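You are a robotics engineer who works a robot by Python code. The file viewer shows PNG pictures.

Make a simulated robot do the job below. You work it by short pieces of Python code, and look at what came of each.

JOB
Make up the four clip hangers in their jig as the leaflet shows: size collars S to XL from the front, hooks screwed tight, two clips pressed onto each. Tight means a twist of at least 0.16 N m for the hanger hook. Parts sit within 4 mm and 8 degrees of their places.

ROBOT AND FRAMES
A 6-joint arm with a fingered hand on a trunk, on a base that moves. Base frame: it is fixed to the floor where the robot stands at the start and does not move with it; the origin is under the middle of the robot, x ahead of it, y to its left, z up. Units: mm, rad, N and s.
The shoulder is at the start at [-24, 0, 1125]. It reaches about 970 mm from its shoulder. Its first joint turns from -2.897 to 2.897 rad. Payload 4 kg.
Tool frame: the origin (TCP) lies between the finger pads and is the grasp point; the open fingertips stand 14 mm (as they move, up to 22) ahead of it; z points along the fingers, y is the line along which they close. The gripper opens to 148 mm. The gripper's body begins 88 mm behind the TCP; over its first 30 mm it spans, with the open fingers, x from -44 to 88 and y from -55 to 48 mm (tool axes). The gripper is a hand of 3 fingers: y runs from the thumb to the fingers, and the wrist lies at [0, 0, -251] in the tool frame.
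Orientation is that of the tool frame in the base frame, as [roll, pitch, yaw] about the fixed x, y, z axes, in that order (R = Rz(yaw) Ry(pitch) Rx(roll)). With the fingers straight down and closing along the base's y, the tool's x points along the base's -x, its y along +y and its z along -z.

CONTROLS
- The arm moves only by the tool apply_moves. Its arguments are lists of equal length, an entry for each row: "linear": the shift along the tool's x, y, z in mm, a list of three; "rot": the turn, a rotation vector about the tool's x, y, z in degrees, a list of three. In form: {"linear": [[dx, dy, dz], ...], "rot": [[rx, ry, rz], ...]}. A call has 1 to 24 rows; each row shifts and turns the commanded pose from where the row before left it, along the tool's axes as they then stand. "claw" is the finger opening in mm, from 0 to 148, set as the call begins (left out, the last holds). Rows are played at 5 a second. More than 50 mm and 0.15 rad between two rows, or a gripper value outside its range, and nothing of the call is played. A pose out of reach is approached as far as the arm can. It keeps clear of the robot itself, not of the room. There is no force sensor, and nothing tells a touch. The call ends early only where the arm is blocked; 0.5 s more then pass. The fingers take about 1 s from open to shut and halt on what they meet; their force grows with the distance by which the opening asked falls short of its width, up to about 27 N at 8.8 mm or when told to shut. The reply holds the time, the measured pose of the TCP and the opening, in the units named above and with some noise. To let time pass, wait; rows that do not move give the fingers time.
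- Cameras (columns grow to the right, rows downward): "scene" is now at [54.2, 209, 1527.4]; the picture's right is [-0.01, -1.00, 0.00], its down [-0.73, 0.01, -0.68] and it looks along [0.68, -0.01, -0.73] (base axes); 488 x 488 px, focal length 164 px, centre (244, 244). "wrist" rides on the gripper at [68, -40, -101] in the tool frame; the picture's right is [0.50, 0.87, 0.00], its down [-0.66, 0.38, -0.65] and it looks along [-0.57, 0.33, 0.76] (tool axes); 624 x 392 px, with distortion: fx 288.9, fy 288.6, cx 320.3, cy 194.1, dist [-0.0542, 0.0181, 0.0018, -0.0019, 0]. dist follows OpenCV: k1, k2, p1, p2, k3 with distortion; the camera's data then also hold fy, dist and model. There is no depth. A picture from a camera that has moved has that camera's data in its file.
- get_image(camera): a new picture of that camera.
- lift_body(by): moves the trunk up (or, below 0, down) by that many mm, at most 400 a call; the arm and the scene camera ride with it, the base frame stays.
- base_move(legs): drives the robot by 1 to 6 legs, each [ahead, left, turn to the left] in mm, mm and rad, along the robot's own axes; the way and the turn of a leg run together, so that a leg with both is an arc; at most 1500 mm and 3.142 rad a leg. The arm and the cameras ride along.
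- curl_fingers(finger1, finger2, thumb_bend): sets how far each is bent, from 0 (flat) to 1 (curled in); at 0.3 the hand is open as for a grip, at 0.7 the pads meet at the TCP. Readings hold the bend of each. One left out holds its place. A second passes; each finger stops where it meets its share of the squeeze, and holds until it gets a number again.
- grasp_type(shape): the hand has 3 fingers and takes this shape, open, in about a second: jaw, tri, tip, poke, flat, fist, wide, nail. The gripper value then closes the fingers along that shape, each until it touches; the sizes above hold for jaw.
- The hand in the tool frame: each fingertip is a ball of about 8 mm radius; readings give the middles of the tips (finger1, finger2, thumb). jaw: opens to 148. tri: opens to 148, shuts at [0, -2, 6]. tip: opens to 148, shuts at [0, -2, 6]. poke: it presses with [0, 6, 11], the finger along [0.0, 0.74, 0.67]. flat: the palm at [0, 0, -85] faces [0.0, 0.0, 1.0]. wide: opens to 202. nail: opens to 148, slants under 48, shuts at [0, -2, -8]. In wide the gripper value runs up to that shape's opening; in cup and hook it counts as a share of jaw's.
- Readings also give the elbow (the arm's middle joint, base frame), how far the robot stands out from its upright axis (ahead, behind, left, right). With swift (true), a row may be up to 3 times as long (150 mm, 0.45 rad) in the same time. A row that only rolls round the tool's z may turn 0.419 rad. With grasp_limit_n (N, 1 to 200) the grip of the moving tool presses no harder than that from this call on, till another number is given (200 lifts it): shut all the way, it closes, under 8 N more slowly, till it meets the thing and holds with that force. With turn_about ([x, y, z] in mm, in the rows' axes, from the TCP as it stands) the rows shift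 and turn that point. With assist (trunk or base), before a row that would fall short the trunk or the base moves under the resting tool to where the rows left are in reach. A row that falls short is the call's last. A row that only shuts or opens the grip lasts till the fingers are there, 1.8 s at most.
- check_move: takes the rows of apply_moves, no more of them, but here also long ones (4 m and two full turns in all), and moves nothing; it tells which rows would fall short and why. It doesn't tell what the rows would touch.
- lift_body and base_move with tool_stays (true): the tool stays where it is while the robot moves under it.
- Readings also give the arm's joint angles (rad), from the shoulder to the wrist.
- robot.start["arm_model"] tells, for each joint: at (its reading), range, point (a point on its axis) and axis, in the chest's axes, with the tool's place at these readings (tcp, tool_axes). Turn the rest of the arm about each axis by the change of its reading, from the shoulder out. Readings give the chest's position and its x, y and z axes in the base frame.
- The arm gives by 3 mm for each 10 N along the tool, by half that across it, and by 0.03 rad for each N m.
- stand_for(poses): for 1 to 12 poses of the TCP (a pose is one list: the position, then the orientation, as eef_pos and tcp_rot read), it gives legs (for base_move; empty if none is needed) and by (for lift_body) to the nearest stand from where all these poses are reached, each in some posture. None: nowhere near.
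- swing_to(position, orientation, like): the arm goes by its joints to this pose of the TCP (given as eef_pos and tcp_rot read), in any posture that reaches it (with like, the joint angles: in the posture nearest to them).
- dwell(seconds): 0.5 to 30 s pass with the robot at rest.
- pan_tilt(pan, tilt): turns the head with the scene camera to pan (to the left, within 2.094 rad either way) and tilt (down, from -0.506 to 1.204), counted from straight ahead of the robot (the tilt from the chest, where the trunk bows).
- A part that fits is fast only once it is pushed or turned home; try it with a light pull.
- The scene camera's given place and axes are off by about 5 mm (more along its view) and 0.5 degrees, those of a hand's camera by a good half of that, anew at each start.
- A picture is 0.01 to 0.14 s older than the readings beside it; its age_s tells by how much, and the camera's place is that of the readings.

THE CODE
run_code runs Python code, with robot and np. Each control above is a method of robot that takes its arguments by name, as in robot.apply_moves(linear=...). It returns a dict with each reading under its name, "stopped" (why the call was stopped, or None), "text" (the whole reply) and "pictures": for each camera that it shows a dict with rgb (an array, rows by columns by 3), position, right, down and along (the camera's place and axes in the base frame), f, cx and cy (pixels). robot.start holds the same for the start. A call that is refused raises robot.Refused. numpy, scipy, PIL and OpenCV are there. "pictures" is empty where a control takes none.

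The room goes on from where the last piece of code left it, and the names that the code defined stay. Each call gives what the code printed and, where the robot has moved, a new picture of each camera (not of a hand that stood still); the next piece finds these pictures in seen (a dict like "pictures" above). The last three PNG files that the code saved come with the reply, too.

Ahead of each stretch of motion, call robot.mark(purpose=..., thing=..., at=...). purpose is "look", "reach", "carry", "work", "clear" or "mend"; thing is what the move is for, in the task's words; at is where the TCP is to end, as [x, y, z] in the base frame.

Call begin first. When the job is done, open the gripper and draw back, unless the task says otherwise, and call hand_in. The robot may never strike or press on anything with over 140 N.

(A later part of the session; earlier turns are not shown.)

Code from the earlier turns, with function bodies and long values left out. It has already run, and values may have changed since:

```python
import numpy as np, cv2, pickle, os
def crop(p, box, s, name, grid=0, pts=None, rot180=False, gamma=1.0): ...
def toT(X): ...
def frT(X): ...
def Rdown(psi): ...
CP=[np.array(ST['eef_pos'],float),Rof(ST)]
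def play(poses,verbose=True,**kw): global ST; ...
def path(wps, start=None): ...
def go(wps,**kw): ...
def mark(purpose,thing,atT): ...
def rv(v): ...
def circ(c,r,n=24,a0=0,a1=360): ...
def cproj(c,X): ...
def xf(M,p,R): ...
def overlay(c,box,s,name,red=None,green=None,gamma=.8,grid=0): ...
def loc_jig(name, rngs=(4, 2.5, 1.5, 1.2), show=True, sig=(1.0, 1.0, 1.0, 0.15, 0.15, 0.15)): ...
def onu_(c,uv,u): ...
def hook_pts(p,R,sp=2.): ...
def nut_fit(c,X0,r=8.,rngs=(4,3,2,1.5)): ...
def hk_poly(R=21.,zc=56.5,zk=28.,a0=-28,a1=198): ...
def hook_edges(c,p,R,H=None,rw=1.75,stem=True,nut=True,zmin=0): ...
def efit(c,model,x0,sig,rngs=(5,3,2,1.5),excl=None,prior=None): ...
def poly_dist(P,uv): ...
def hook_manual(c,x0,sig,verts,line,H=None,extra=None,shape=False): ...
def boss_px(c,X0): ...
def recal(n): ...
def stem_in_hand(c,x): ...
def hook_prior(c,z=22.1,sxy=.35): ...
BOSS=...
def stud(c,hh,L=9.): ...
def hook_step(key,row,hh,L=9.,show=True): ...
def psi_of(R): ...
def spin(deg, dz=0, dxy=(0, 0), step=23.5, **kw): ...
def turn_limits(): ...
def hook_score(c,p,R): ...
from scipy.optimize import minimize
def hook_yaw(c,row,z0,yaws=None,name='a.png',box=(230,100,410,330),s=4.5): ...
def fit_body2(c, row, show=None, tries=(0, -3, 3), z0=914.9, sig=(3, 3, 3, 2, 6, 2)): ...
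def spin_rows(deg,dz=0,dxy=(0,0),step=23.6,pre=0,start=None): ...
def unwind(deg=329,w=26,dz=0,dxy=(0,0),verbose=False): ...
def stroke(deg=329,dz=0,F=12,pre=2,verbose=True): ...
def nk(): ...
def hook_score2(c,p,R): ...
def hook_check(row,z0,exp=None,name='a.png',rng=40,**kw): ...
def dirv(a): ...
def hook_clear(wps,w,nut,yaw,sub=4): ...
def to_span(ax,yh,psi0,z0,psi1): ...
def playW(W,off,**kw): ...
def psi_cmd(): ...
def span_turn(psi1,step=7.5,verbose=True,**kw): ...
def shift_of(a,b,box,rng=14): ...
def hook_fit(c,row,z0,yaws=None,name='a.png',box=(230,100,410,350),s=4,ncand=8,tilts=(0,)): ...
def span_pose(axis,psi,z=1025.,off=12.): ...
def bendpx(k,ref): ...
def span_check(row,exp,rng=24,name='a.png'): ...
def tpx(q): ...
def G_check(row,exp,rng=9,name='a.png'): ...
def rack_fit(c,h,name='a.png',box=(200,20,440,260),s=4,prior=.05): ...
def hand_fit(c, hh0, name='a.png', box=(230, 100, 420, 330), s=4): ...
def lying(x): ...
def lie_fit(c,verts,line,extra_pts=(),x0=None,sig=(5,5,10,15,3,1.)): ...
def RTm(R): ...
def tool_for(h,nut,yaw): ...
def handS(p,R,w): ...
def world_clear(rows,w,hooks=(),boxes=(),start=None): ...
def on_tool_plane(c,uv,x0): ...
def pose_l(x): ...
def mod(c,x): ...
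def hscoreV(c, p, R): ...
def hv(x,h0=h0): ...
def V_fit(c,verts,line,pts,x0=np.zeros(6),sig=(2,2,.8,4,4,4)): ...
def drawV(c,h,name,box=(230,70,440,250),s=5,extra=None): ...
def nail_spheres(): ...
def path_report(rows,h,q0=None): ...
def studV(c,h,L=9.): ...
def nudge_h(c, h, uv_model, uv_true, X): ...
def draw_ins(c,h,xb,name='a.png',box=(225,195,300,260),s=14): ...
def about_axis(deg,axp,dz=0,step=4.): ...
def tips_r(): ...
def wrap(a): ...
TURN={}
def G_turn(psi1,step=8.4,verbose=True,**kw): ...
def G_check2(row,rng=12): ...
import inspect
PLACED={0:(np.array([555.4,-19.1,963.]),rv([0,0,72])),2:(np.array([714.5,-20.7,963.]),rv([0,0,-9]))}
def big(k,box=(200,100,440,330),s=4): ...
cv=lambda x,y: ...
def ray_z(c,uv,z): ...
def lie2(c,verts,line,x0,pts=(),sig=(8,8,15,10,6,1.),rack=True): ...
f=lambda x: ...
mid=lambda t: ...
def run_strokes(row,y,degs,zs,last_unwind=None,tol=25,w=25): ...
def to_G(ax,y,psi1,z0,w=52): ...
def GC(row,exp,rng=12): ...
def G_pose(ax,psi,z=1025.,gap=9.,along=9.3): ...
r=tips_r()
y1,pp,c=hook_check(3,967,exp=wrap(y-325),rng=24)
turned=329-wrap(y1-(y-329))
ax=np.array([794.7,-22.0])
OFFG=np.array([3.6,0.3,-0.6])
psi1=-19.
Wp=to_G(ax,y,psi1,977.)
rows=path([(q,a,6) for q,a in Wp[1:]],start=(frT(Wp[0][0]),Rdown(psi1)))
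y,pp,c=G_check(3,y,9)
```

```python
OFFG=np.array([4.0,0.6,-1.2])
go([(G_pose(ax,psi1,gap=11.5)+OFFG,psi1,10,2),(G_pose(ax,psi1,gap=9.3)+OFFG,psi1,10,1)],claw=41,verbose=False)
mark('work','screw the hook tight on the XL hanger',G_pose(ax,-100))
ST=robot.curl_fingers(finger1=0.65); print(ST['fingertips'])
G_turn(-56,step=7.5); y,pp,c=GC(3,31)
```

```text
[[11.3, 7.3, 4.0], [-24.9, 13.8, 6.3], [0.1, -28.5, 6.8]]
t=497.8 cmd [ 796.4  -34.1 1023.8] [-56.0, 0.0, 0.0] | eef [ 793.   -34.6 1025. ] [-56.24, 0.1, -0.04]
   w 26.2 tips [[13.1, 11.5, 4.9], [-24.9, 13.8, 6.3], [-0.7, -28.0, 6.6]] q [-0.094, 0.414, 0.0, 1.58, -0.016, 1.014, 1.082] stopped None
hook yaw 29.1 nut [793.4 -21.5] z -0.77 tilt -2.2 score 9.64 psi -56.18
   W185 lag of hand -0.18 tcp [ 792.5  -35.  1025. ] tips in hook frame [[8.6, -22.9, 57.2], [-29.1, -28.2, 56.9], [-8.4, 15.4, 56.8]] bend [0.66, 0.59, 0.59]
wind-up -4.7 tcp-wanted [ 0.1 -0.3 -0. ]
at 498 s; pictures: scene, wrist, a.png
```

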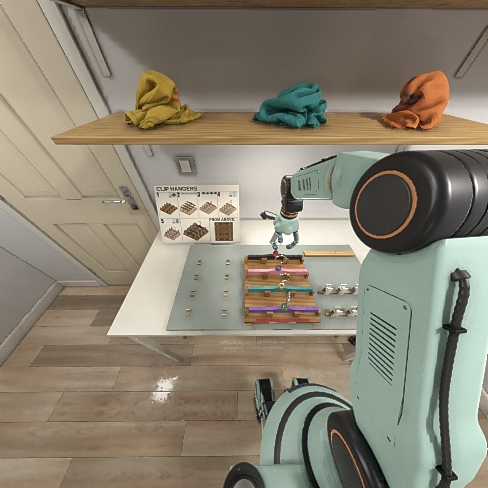

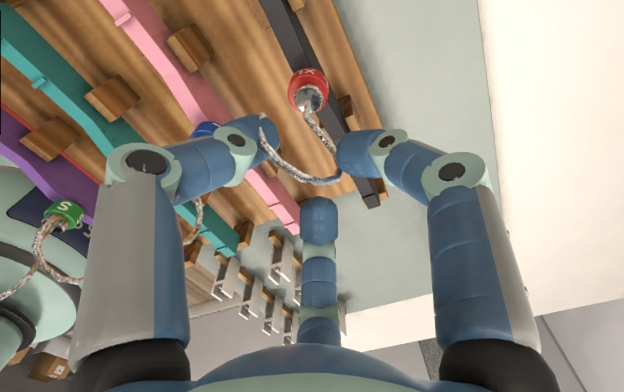

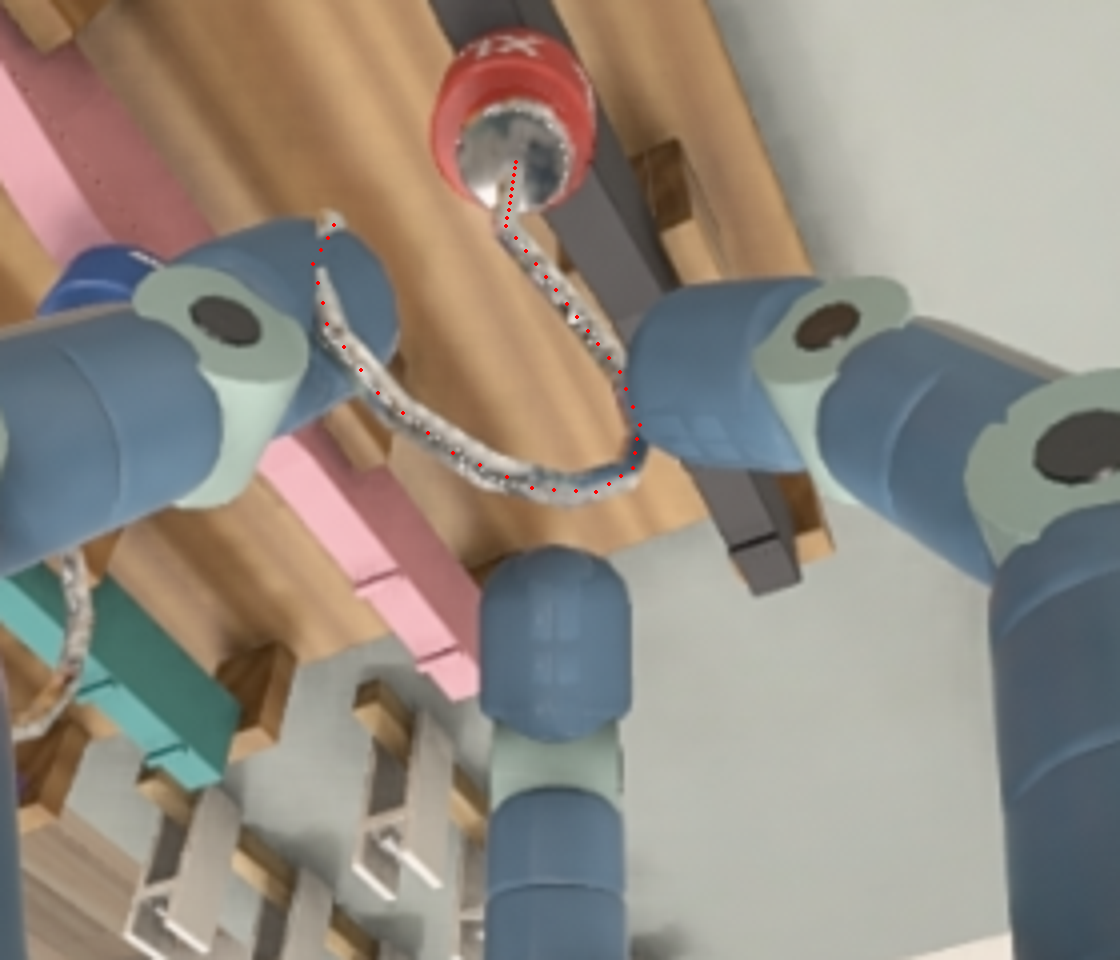

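```python
OFFG=np.array([4.0,1.3,-1.2])
go([(toT(CP[0]),None,10,1),(G_pose(ax,-61)+OFFG,-61,10,1)],claw=41,verbose=False)
ST=robot.curl_fingers(finger1=0.65); print(ST['fingertips'])
y,pp,c=GC(3,28)
```

```text
[[14.3, 5.4, 5.8], [-25.8, 15.0, 5.7], [-0.1, -31.8, 6.2]]
hook yaw 23.1 nut [793.1 -20. ] z -0.54 tilt -2.4 score 9.99 psi -61.07
   W186 lag of hand -0.07 tcp [ 791.4  -34.5 1024.8] tips in hook frame [[9.7, -17.5, 55.9], [-29.2, -31.2, 57.3], [-8.4, 18.0, 56.9]] bend [0.66, 0.58, 0.58]
wind-up -5.8 tcp-wanted [ 0.1  0.  -0.2]
at 500 s; pictures: scene, wrist, a.png
```

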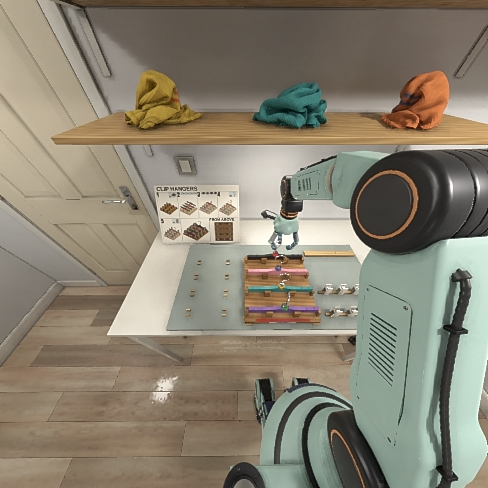

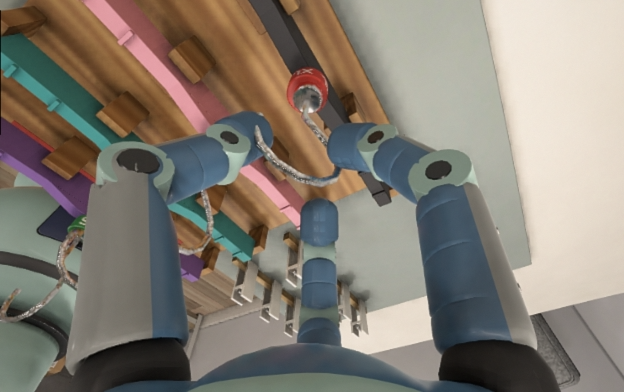

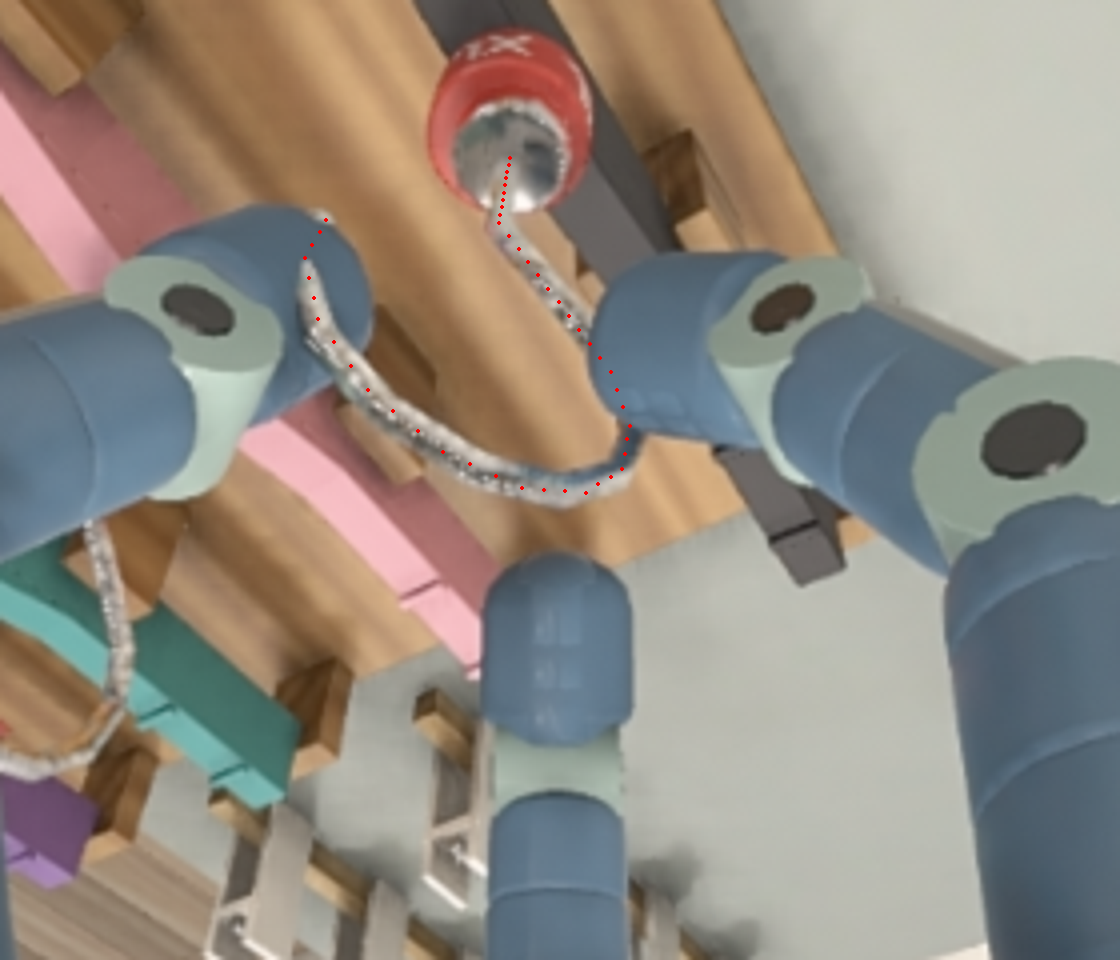

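```python
G_turn(-85,step=5); y,pp,c=GC(3,8)
```

```text
t=501.0 cmd [ 790.5  -30.7 1023.8] [-85.0, 0.0, 0.0] | eef [ 786.7  -33.4 1026.8] [-85.0, 0.1, 0.16]
   w 33.7 tips [[11.2, 15.8, 3.6], [-25.8, 15.0, 5.7], [0.3, -31.1, 5.8]] q [-0.099, 0.401, 0.0, 1.599, -0.012, 1.009, 1.588] stopped None
hook yaw 15.2 nut [796.5 -19.7] z -1.3 tilt 2.4 score 10.72 psi -84.98
   W187 lag of hand 0.02 tcp [ 786.6  -31.7 1025.5] tips in hook frame [[-6.9, -25.8, 60.2], [-43.1, -18.5, 56.6], [-9.2, 22.3, 57.6]] bend [0.65, 0.58, 0.58]
wind-up 10.2 tcp-wanted [0.1 0.4 0.5]
at 501 s; pictures: scene, wrist, a.png
```

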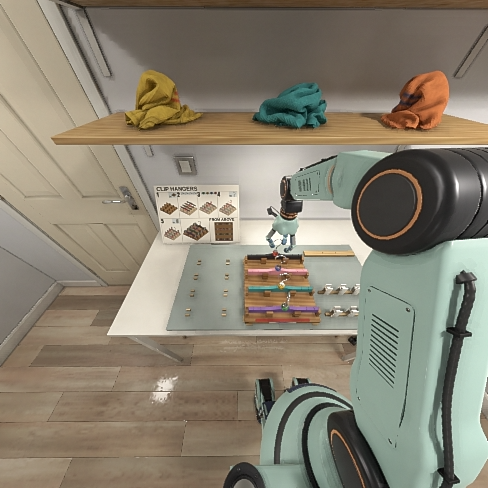

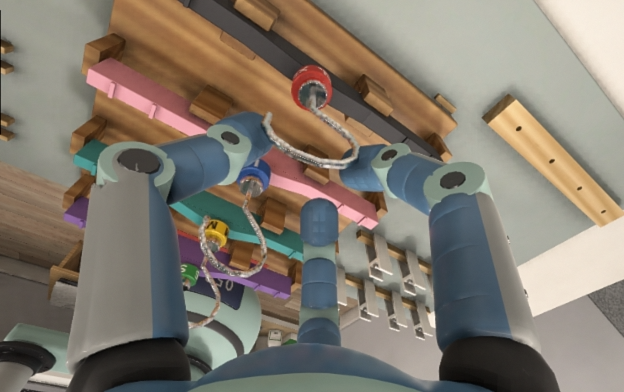

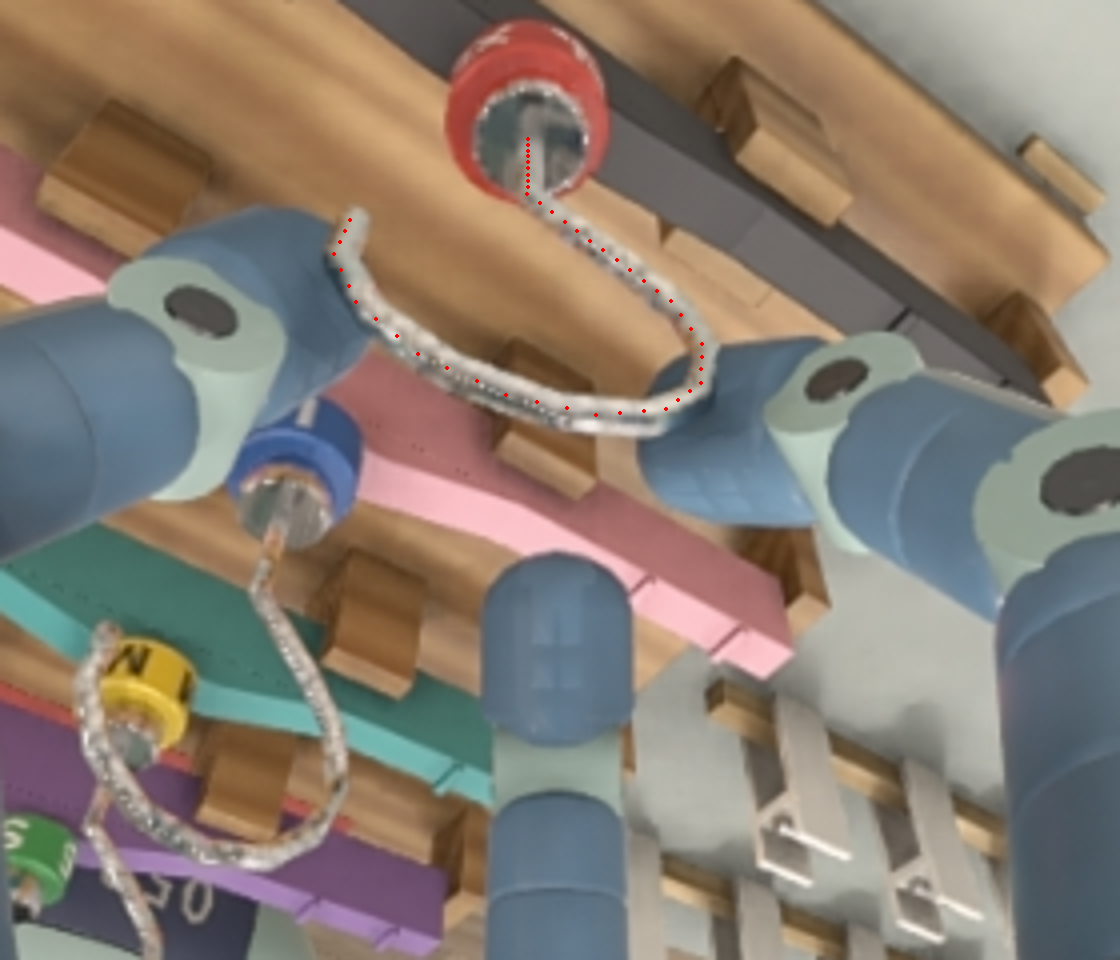

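```python
def G_pose(ax,psi,z=1025.,gap=9.,along=7.0): return np.r_[ax[0],ax[1],z]-gap*dirv(psi+90)+along*dirv(psi)
ax=np.array([794.8,-20.0]); OFFG=np.array([3.9,0.9,-1.4]); psi1=-73.
mark('mend','take the XL hook again inside its loop',G_pose(ax,psi1))
go([(toT(CP[0]),None,10,2),(G_pose(ax,psi1,gap=11.5)+OFFG,psi1,10,2)],claw=58)
y,pp,c=G_check(3,15,9); print(np.round(c['tp']-G_pose(ax,psi1,gap=11.5),1))
```

```text
t=503.1 cmd [ 789.7  -29.2 1023.6] [-73.0, 0.0, 0.0] | eef [ 787.1  -29.4 1024.1] [-73.31, -0.11, 0.18]
   w 57.2 tips [[31.9, 18.5, 5.9], [-32.3, 17.5, 6.0], [-0.6, -36.9, 6.3]] q [-0.105, 0.403, 0.0, 1.6, -0.014, 1.007, 1.389] stopped None
hook yaw 15.4 nut [794.4 -20.7] z -1.42 tilt -0.2 score 10.72 psi -73.13
   W188 lag of hand -0.13 tcp [ 786.3  -29.4 1024.1] tips in hook frame [[22.5, -23.9, 56.3], [-41.7, -24.5, 56.6], [-11.4, 30.6, 56.4]] bend [0.54, 0.55, 0.54]
[ 0.5  0.7 -0.9]
at 503 s; pictures: scene, wrist, a.png
```

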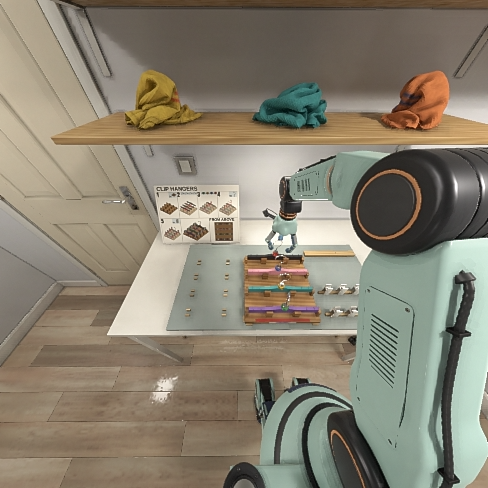

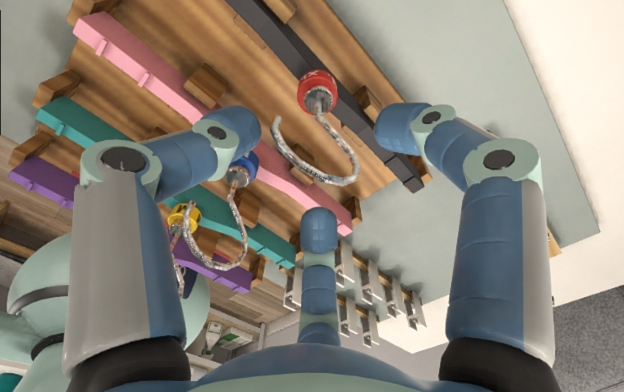

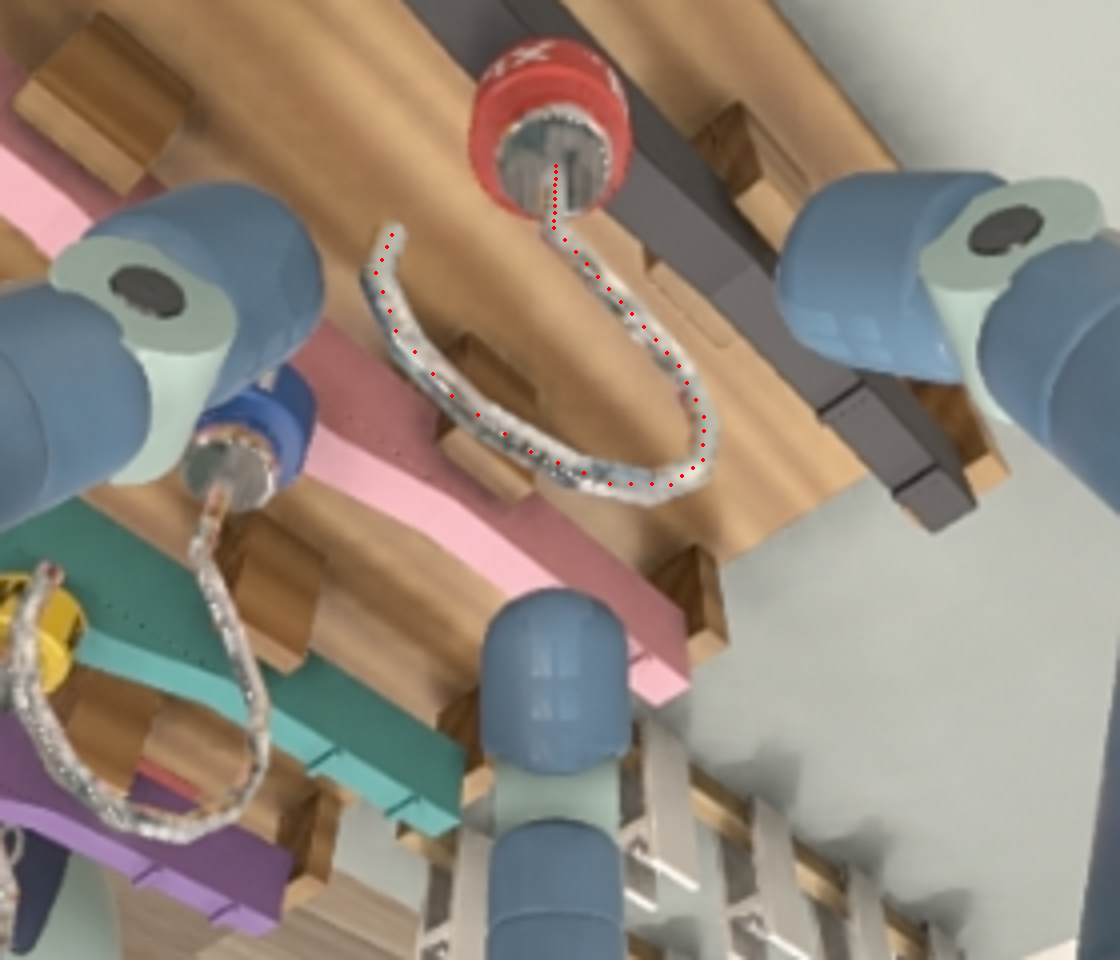

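```python
ax=np.array([794.6,-20.6])
go([(G_pose(ax,psi1,gap=11)+OFFG,psi1,10,2),(G_pose(ax,psi1-2,gap=9)+OFFG,psi1-2,10,1)],claw=34,verbose=False)
mark('work','screw the hook tight on the XL hanger',G_pose(ax,-100))
ST=robot.curl_fingers(finger1=0.65); print(ST['fingertips'])
G_turn(-90,step=5); y,pp,c=GC(3,4)
```

```text
[[13.4, 6.3, 6.1], [-21.4, 12.1, 5.8], [-0.2, -25.1, 6.4]]
t=507.2 cmd [ 789.5  -26.7 1023.6] [-90.0, 0.0, 0.0] | eef [ 787.1  -27.4 1024.5] [-89.7, 0.29, 0.09]
   w 23.9 tips [[17.1, 8.4, 7.6], [-21.4, 12.1, 5.8], [-0.5, -25.5, 6.7]] q [-0.108, 0.401, 0.0, 1.602, -0.014, 1.0, 1.681] stopped None
hook yaw 6.9 nut [795.7 -23. ] z 0.37 tilt 0.6 score 9.32 psi -89.54
   W189 lag of hand 0.46 tcp [ 786.6  -26.4 1024.6] tips in hook frame [[6.0, -12.5, 53.7], [-32.7, -11.8, 55.0], [-7.7, 23.2, 54.5]] bend [0.63, 0.61, 0.6]
wind-up 6.4 tcp-wanted [ 1.   1.2 -0.4]
at 507 s; pictures: scene, wrist, a.png
```

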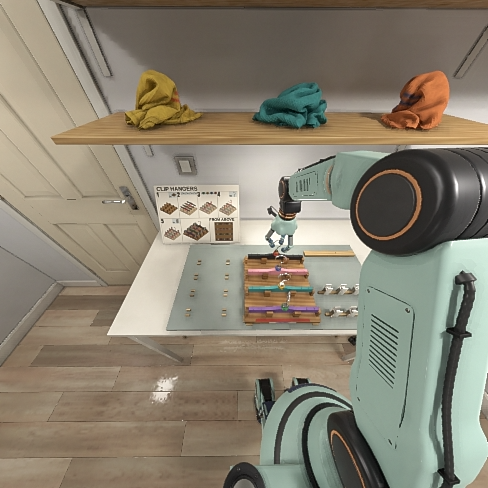

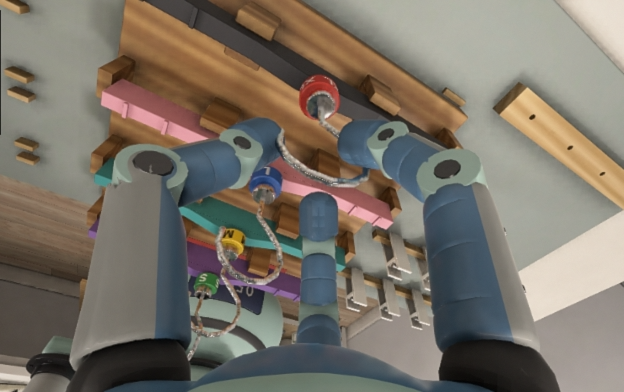

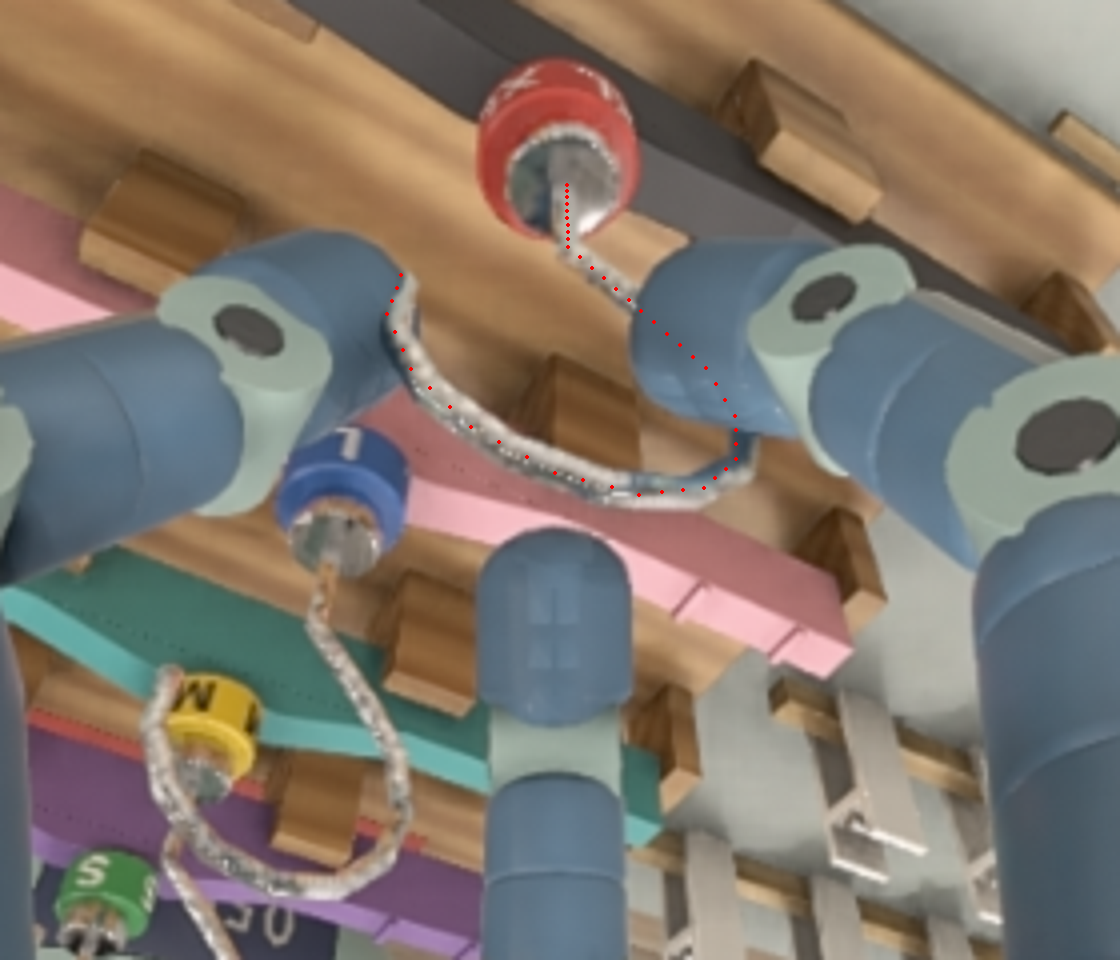

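```python
def G_pose(ax,psi,z=1025.,gap=9.,along=9.0): return np.r_[ax[0],ax[1],z]-gap*dirv(psi+90)+along*dirv(psi)
ax=np.array([794.6,-21.4]); OFFG=np.array([3.3,0.2,-1.2])
go([(toT(CP[0]),None,10,1),(G_pose(ax,-82,gap=10)+OFFG,-82,10,2),(G_pose(ax,-84)+OFFG,-84,10,1)],claw=35,verbose=False)
ST=robot.curl_fingers(finger1=0.65); print(ST['fingertips'])
y,pp,c=GC(3,5)
```

```text
[[15.5, 8.9, 4.1], [-22.2, 12.7, 6.8], [0.4, -28.0, 5.7]]
hook yaw -6.0 nut [798.2 -23.3] z -0.06 tilt 3.3 score 7.4 psi -83.96
   W190 lag of hand 0.04 tcp [ 786.   -31.4 1025.3] tips in hook frame [[2.3, -15.2, 58.4], [-33.5, -26.7, 53.5], [-20.0, 17.8, 55.8]] bend [0.65, 0.61, 0.59]
wind-up -12.1 tcp-wanted [-0.6 -0.1  0.3]
at 510 s; pictures: scene, wrist, a.png
```

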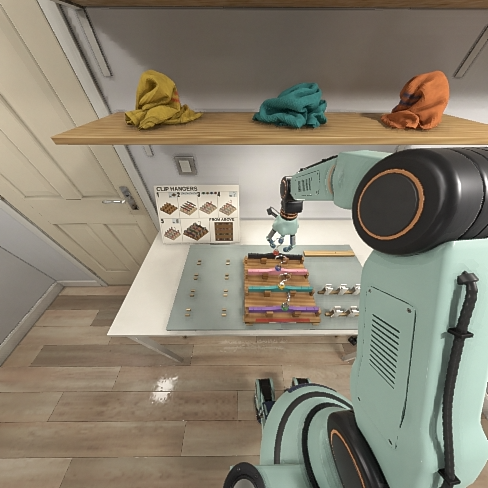

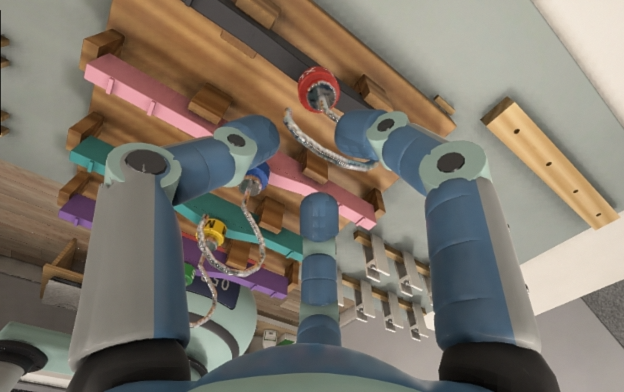

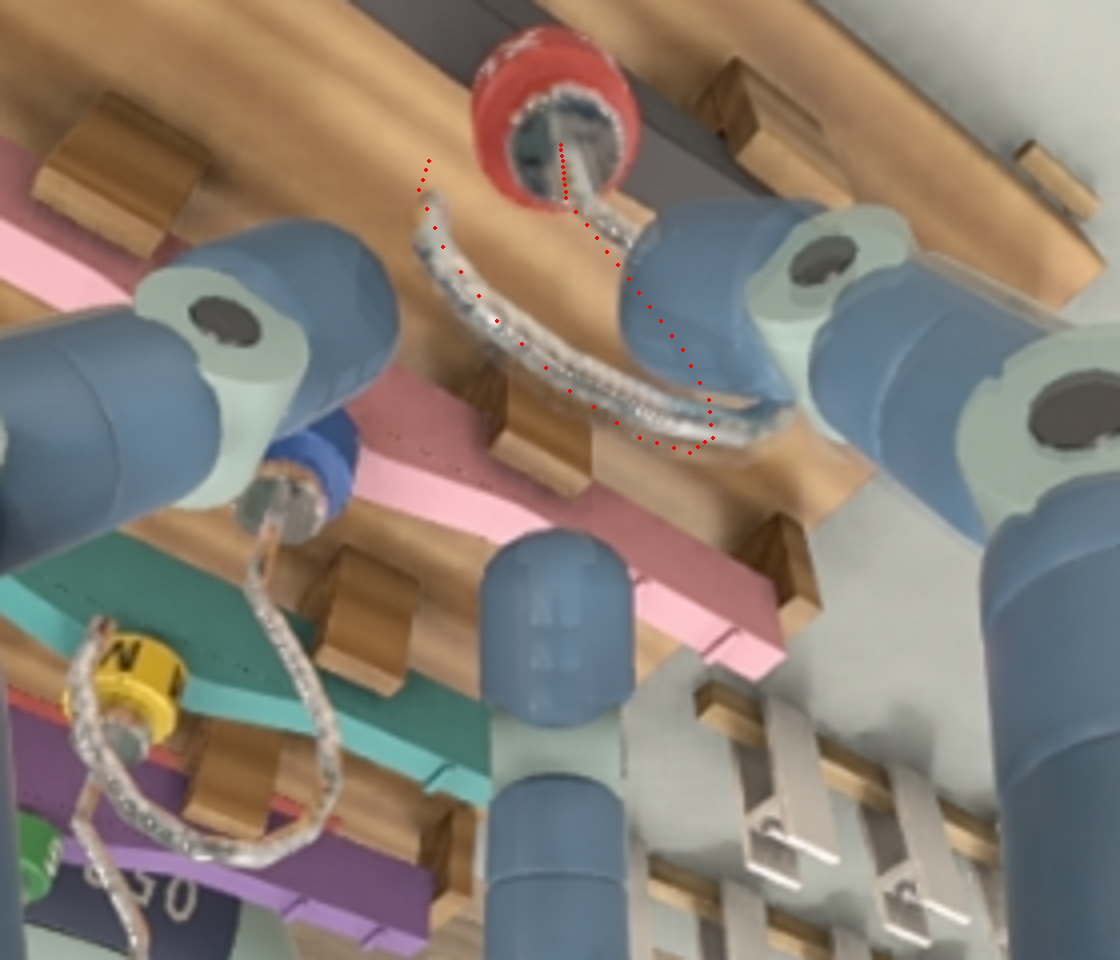

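```python
k=nk(); c=loc_jig(k); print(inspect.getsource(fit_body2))
xb_=fit_body2(c,3,True); print(xb_)
def hook_fit6(c,row,y0,name='a.png',box=(240,60,420,220),s=6):
    b=BOSS[row]
    def pose(x):
        Q=rv([x[5],x[4],0]); return np.r_[b[0]+x[1],b[1]+x[2],915]+Q@[0,0,48+x[3]],Q@rv([0,0,x[0]])
    cand=sorted([(hook_score2(c,*pose([y,0,0,dz,t,r])),y,dz,t,r) for y in y0+np.arange(-9,10,3) for dz in(-.5,1.5,3.5) for t in np.arange(-7,7.1,1) for r in np.arange(-4,4.1,1)],reverse=True)[:8]; best=None
    for sc,y,dz,t,r in cand:
        f=lambda x:-hook_score2(c,*pose(x))+.1*(x[1]**2+x[2]**2)+.02*x[3]**2
        x0=np.array([y,0,0,dz,t,r],float); q=minimize(f,x0,method='Nelder-Mead',options=dict(initial_simplex=np.vstack([x0,x0+np.diag([2,.5,.5,.5,.5,.5])]),xatol=.05,fatol=.005))
        if best is None or q.fun<best.fun: best=q
    p,R=pose(best.x); tips=np.array(ST['fingertips'])@c['tR'].T+c['tp']; c['hook']=(p,R)
    print('yaw,du,dv,dz,tilt u,tilt about u',np.round(best.x,1),'score',round(-best.fun,2),'tips',np.round((tips-p)@R,1).tolist())
    overlay(c,box,s,name,cproj(c,np.vstack([hook_pts(p,R,sp=2),xf(circ([0,0,7.5],8.3,30),p,R)[:,:3]]))); return best.x
x6=hook_fit6(c,3,6,name='c.png')
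crop(c,(0,0,624,392),2,'b.png',gamma=.7)
```

```text
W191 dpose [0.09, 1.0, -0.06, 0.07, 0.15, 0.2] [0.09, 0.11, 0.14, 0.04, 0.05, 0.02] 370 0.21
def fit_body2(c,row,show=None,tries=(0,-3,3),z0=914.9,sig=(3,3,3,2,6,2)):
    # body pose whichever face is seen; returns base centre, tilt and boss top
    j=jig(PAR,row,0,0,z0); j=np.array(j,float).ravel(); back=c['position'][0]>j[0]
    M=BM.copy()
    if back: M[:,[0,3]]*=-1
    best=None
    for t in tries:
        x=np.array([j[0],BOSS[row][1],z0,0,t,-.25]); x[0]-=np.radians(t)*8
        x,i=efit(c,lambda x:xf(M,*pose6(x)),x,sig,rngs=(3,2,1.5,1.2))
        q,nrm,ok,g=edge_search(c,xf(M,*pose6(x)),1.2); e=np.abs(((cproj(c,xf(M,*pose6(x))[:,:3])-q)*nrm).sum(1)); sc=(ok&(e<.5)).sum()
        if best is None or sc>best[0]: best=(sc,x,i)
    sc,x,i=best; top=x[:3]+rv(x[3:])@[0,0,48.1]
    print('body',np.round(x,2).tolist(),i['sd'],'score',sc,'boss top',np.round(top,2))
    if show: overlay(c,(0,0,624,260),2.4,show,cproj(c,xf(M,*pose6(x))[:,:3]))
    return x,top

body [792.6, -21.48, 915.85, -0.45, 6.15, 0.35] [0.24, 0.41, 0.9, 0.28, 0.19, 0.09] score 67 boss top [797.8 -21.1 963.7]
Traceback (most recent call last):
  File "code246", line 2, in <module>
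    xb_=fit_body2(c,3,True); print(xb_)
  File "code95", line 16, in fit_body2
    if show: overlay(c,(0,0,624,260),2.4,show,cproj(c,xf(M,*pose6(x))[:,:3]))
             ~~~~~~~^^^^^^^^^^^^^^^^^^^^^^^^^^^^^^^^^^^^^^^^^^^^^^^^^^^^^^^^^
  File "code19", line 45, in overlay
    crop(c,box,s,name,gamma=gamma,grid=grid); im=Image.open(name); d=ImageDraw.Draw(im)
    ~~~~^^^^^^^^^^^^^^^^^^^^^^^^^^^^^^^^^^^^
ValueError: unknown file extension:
at 510 s; pictures: none, as the robot has not moved
```

```python
def hook_fit6(c,row,y0,name='a.png',box=(240,60,420,220),s=6):
    b=BOSS[row]
    def pose(x):
        Q=rv([x[5],x[4],0]); return np.r_[b[0]+x[1],b[1]+x[2],915]+Q@[0,0,48+x[3]],Q@rv([0,0,x[0]])
    cand=sorted([(hook_score2(c,*pose([y,-.3*t,0,dz,t,r])),y,dz,t,r) for y in y0+np.arange(-9,10,3) for dz in(-.5,1.5) for t in np.arange(-7,8.1,1) for r in np.arange(-3,3.1,1)],reverse=True)[:8]; best=None
    for sc,y,dz,t,r in cand:
        f=lambda x:-hook_score2(c,*pose(x))+.05*((x[1]+.3*x[4])**2+x[2]**2)+.02*x[3]**2
        x0=np.array([y,-.3*t,0,dz,t,r],float); q=minimize(f,x0,method='Nelder-Mead',options=dict(initial_simplex=np.vstack([x0,x0+np.diag([2,.5,.5,.5,.5,.5])]),xatol=.05,fatol=.005))
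        if best is None or q.fun<best.fun: best=q
    p,R=pose(best.x); tips=np.array(ST['fingertips'])@c['tR'].T+c['tp']; c['hook']=(p,R)
    print('yaw,du,dv,dz,tilt u,tilt about u',np.round(best.x,1),'score',round(-best.fun,2),'tips',np.round((tips-p)@R,1).tolist())
    overlay(c,box,s,name,cproj(c,np.vstack([hook_pts(p,R,sp=2),xf(circ([0,0,7.5],8.3,30),p,R)[:,:3]]))); return best.x
x6=hook_fit6(c,3,6,name='c.png')
crop(c,(0,0,624,392),2,'b.png',gamma=.7)
```

```text
yaw,du,dv,dz,tilt u,tilt about u [ 8.9 -1.2  1.2  1.5  5.7  3. ] score 9.85 tips [[-3.5, -12.2, 57.8], [-41.0, -14.4, 51.8], [-16.5, 25.1, 52.6]]
at 510 s; pictures: c.png, b.png
```

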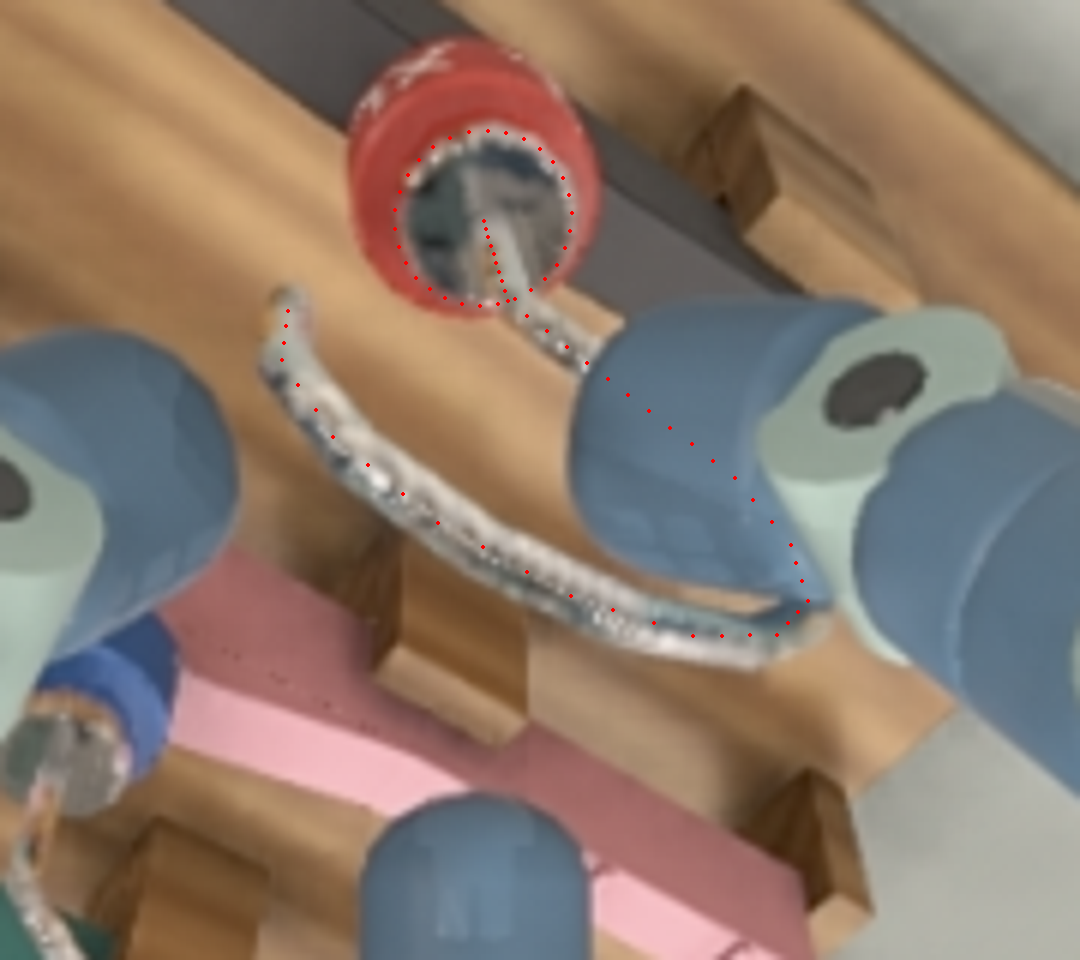

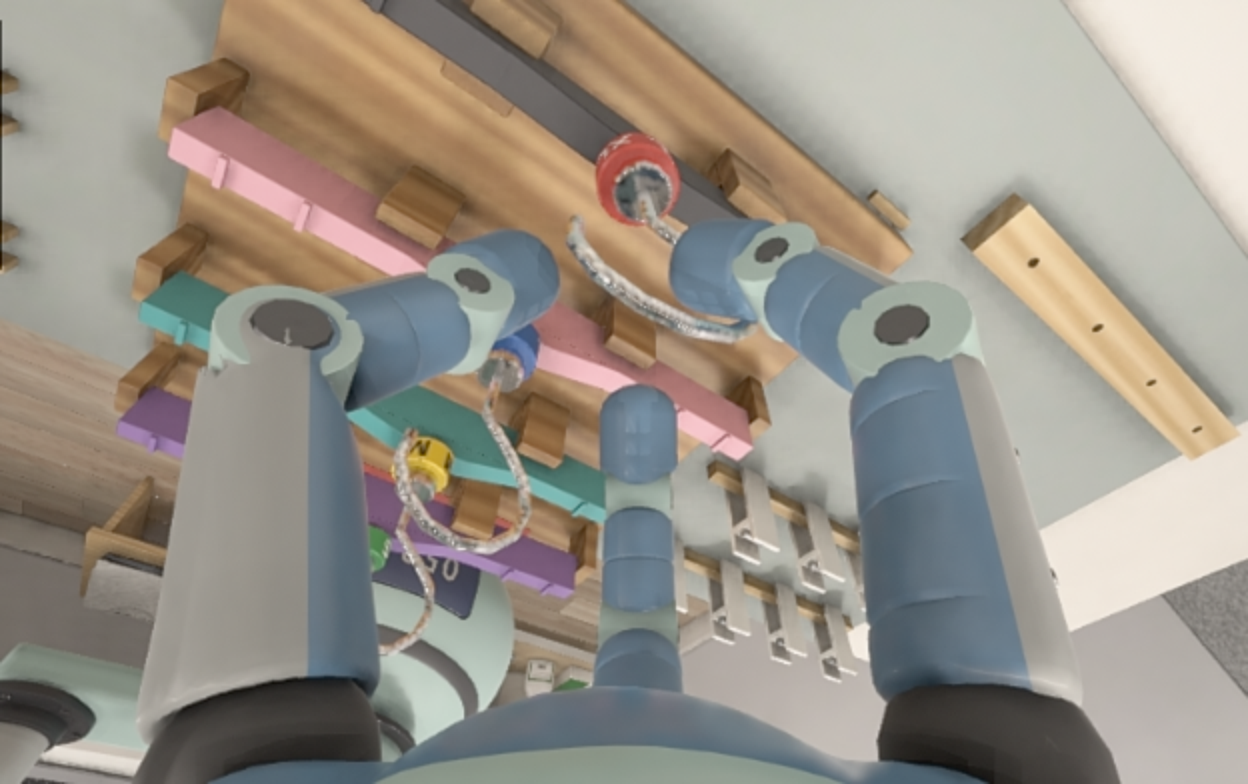

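```python
mark('mend','free the XL hook from the finger',toT(CP[0])+[0,8,0])
go([(toT(CP[0])+[0,8,0],None,2.7)])
k=nk(); c=loc_jig(k); fit_body2(c,3); x6=hook_fit6(c,3,6,name='c.png')
```

```text
t=511.3 cmd [ 789.9  -23.1 1023.8] [-84.0, 0.0, 0.0] | eef [ 786.   -24.2 1026.1] [-84.02, 0.04, 0.21]
   w 19.8 tips [[5.7, 4.8, 1.1], [-22.2, 12.7, 6.8], [0.4, -28.0, 5.7]] q [-0.113, 0.401, 0.0, 1.602, -0.014, 1.004, 1.588] stopped None
W192 dpose [-0.02, 0.72, -0.12, -0.01, 0.16, 0.09] [0.09, 0.11, 0.13, 0.04, 0.05, 0.02] 348 0.21
body [794.52, -21.69, 915.06, -1.65, -2.09, -0.16] [0.23, 0.4, 0.83, 0.26, 0.18, 0.09] score 97 boss top [792.8 -20.3 963.1]
yaw,du,dv,dz,tilt u,tilt about u [ 7.1  0.2  0.2 -0.8 -1.4  0.2] score 9.76 tips [[-0.5, -6.0, 61.2], [-28.6, -13.4, 56.2], [-5.3, 26.9, 56.8]]
at 511 s; pictures: scene, wrist, c.png
```

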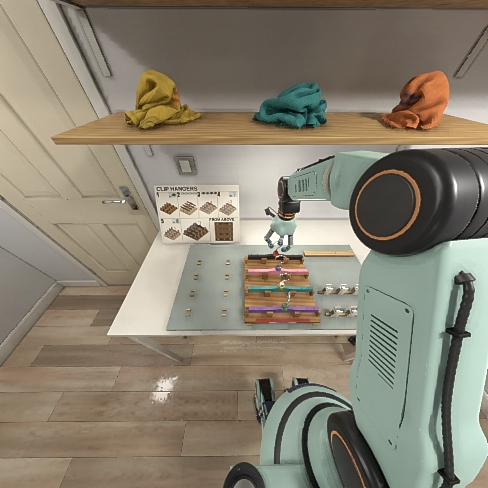

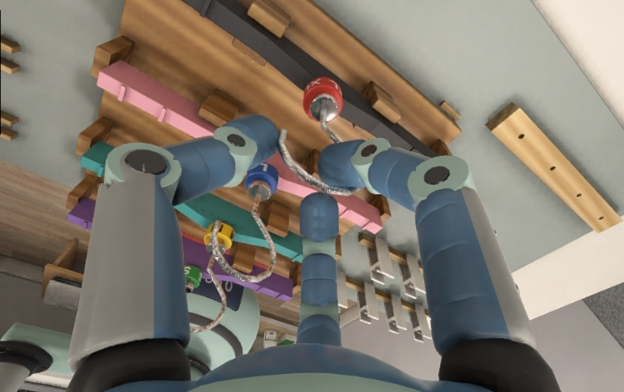

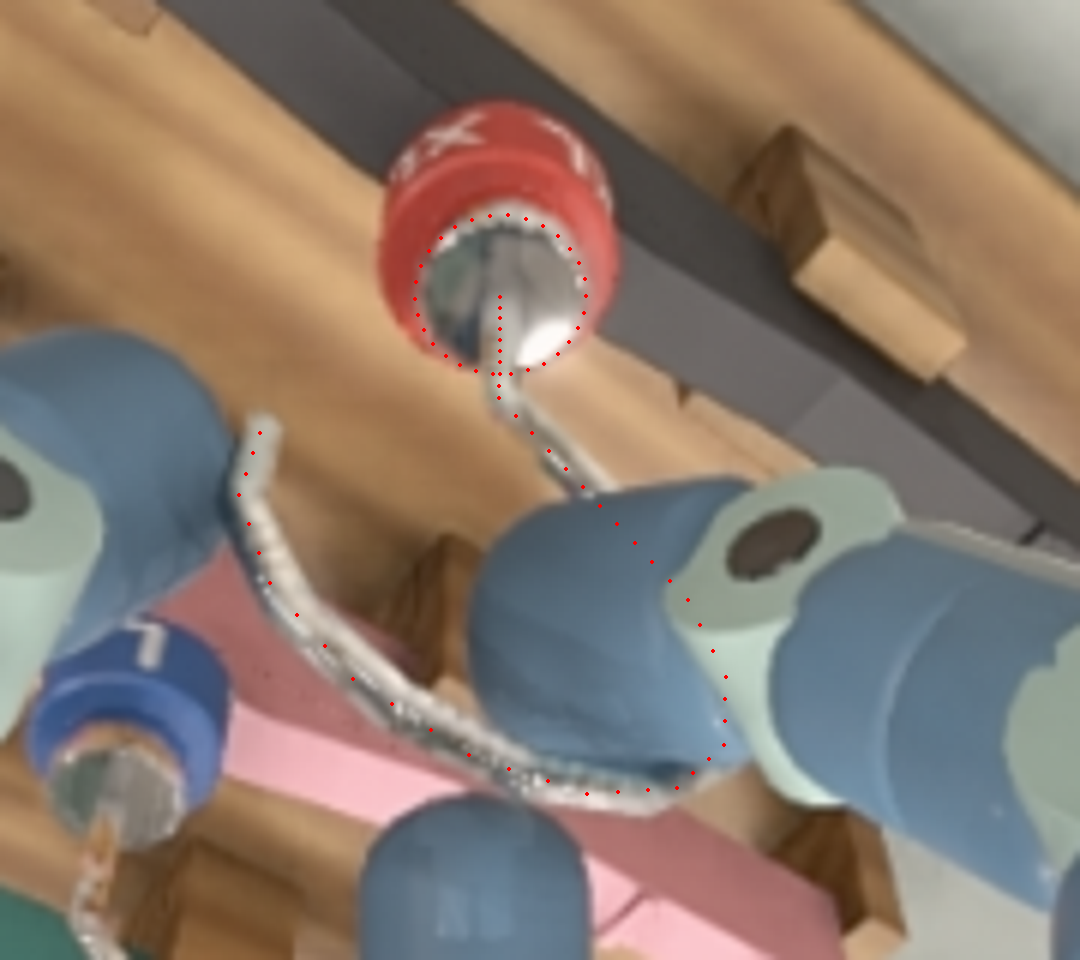

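```python
def G_pose(ax,psi,z=1025.,gap=9.,along=9.5): return np.r_[ax[0],ax[1],z]-gap*dirv(psi+90)+along*dirv(psi)
ax=np.array([794.6,-21.0]); OFFG=np.array([3.7,0.0,-1.4]); psi1=-82.
go([(toT(CP[0]),None,10,3),(G_pose(ax,psi1,gap=11.5)+OFFG,psi1,4)],claw=50)
y,pp,c=G_check(3,7,9); print(np.round(c['tp']-G_pose(ax,psi1,gap=11.5),1))
```

```text
t=513.4 cmd [ 788.2  -32.  1023.6] [-82.0, 0.0, 0.0] | eef [ 786.   -34.2 1024.5] [-82.08, 0.03, 0.21]
   w 49.9 tips [[27.9, 17.1, 6.2], [-29.0, 16.9, 6.4], [0.0, -33.4, 6.0]] q [-0.096, 0.398, 0.0, 1.611, -0.01, 0.998, 1.534] stopped None
hook yaw 6.9 nut [795.5 -22.1] z -0.54 tilt -0.0 score 10.68 psi -82.06
   W193 lag of hand -0.06 tcp [ 785.3  -33.3 1023.8] tips in hook frame [[16.7, -26.5, 55.0], [-40.2, -27.3, 54.9], [-12.1, 23.5, 55.6]] bend [0.57, 0.56, 0.56]
[ 0.8 -1.3 -1.2]
at 513 s; pictures: scene, wrist, a.png
```

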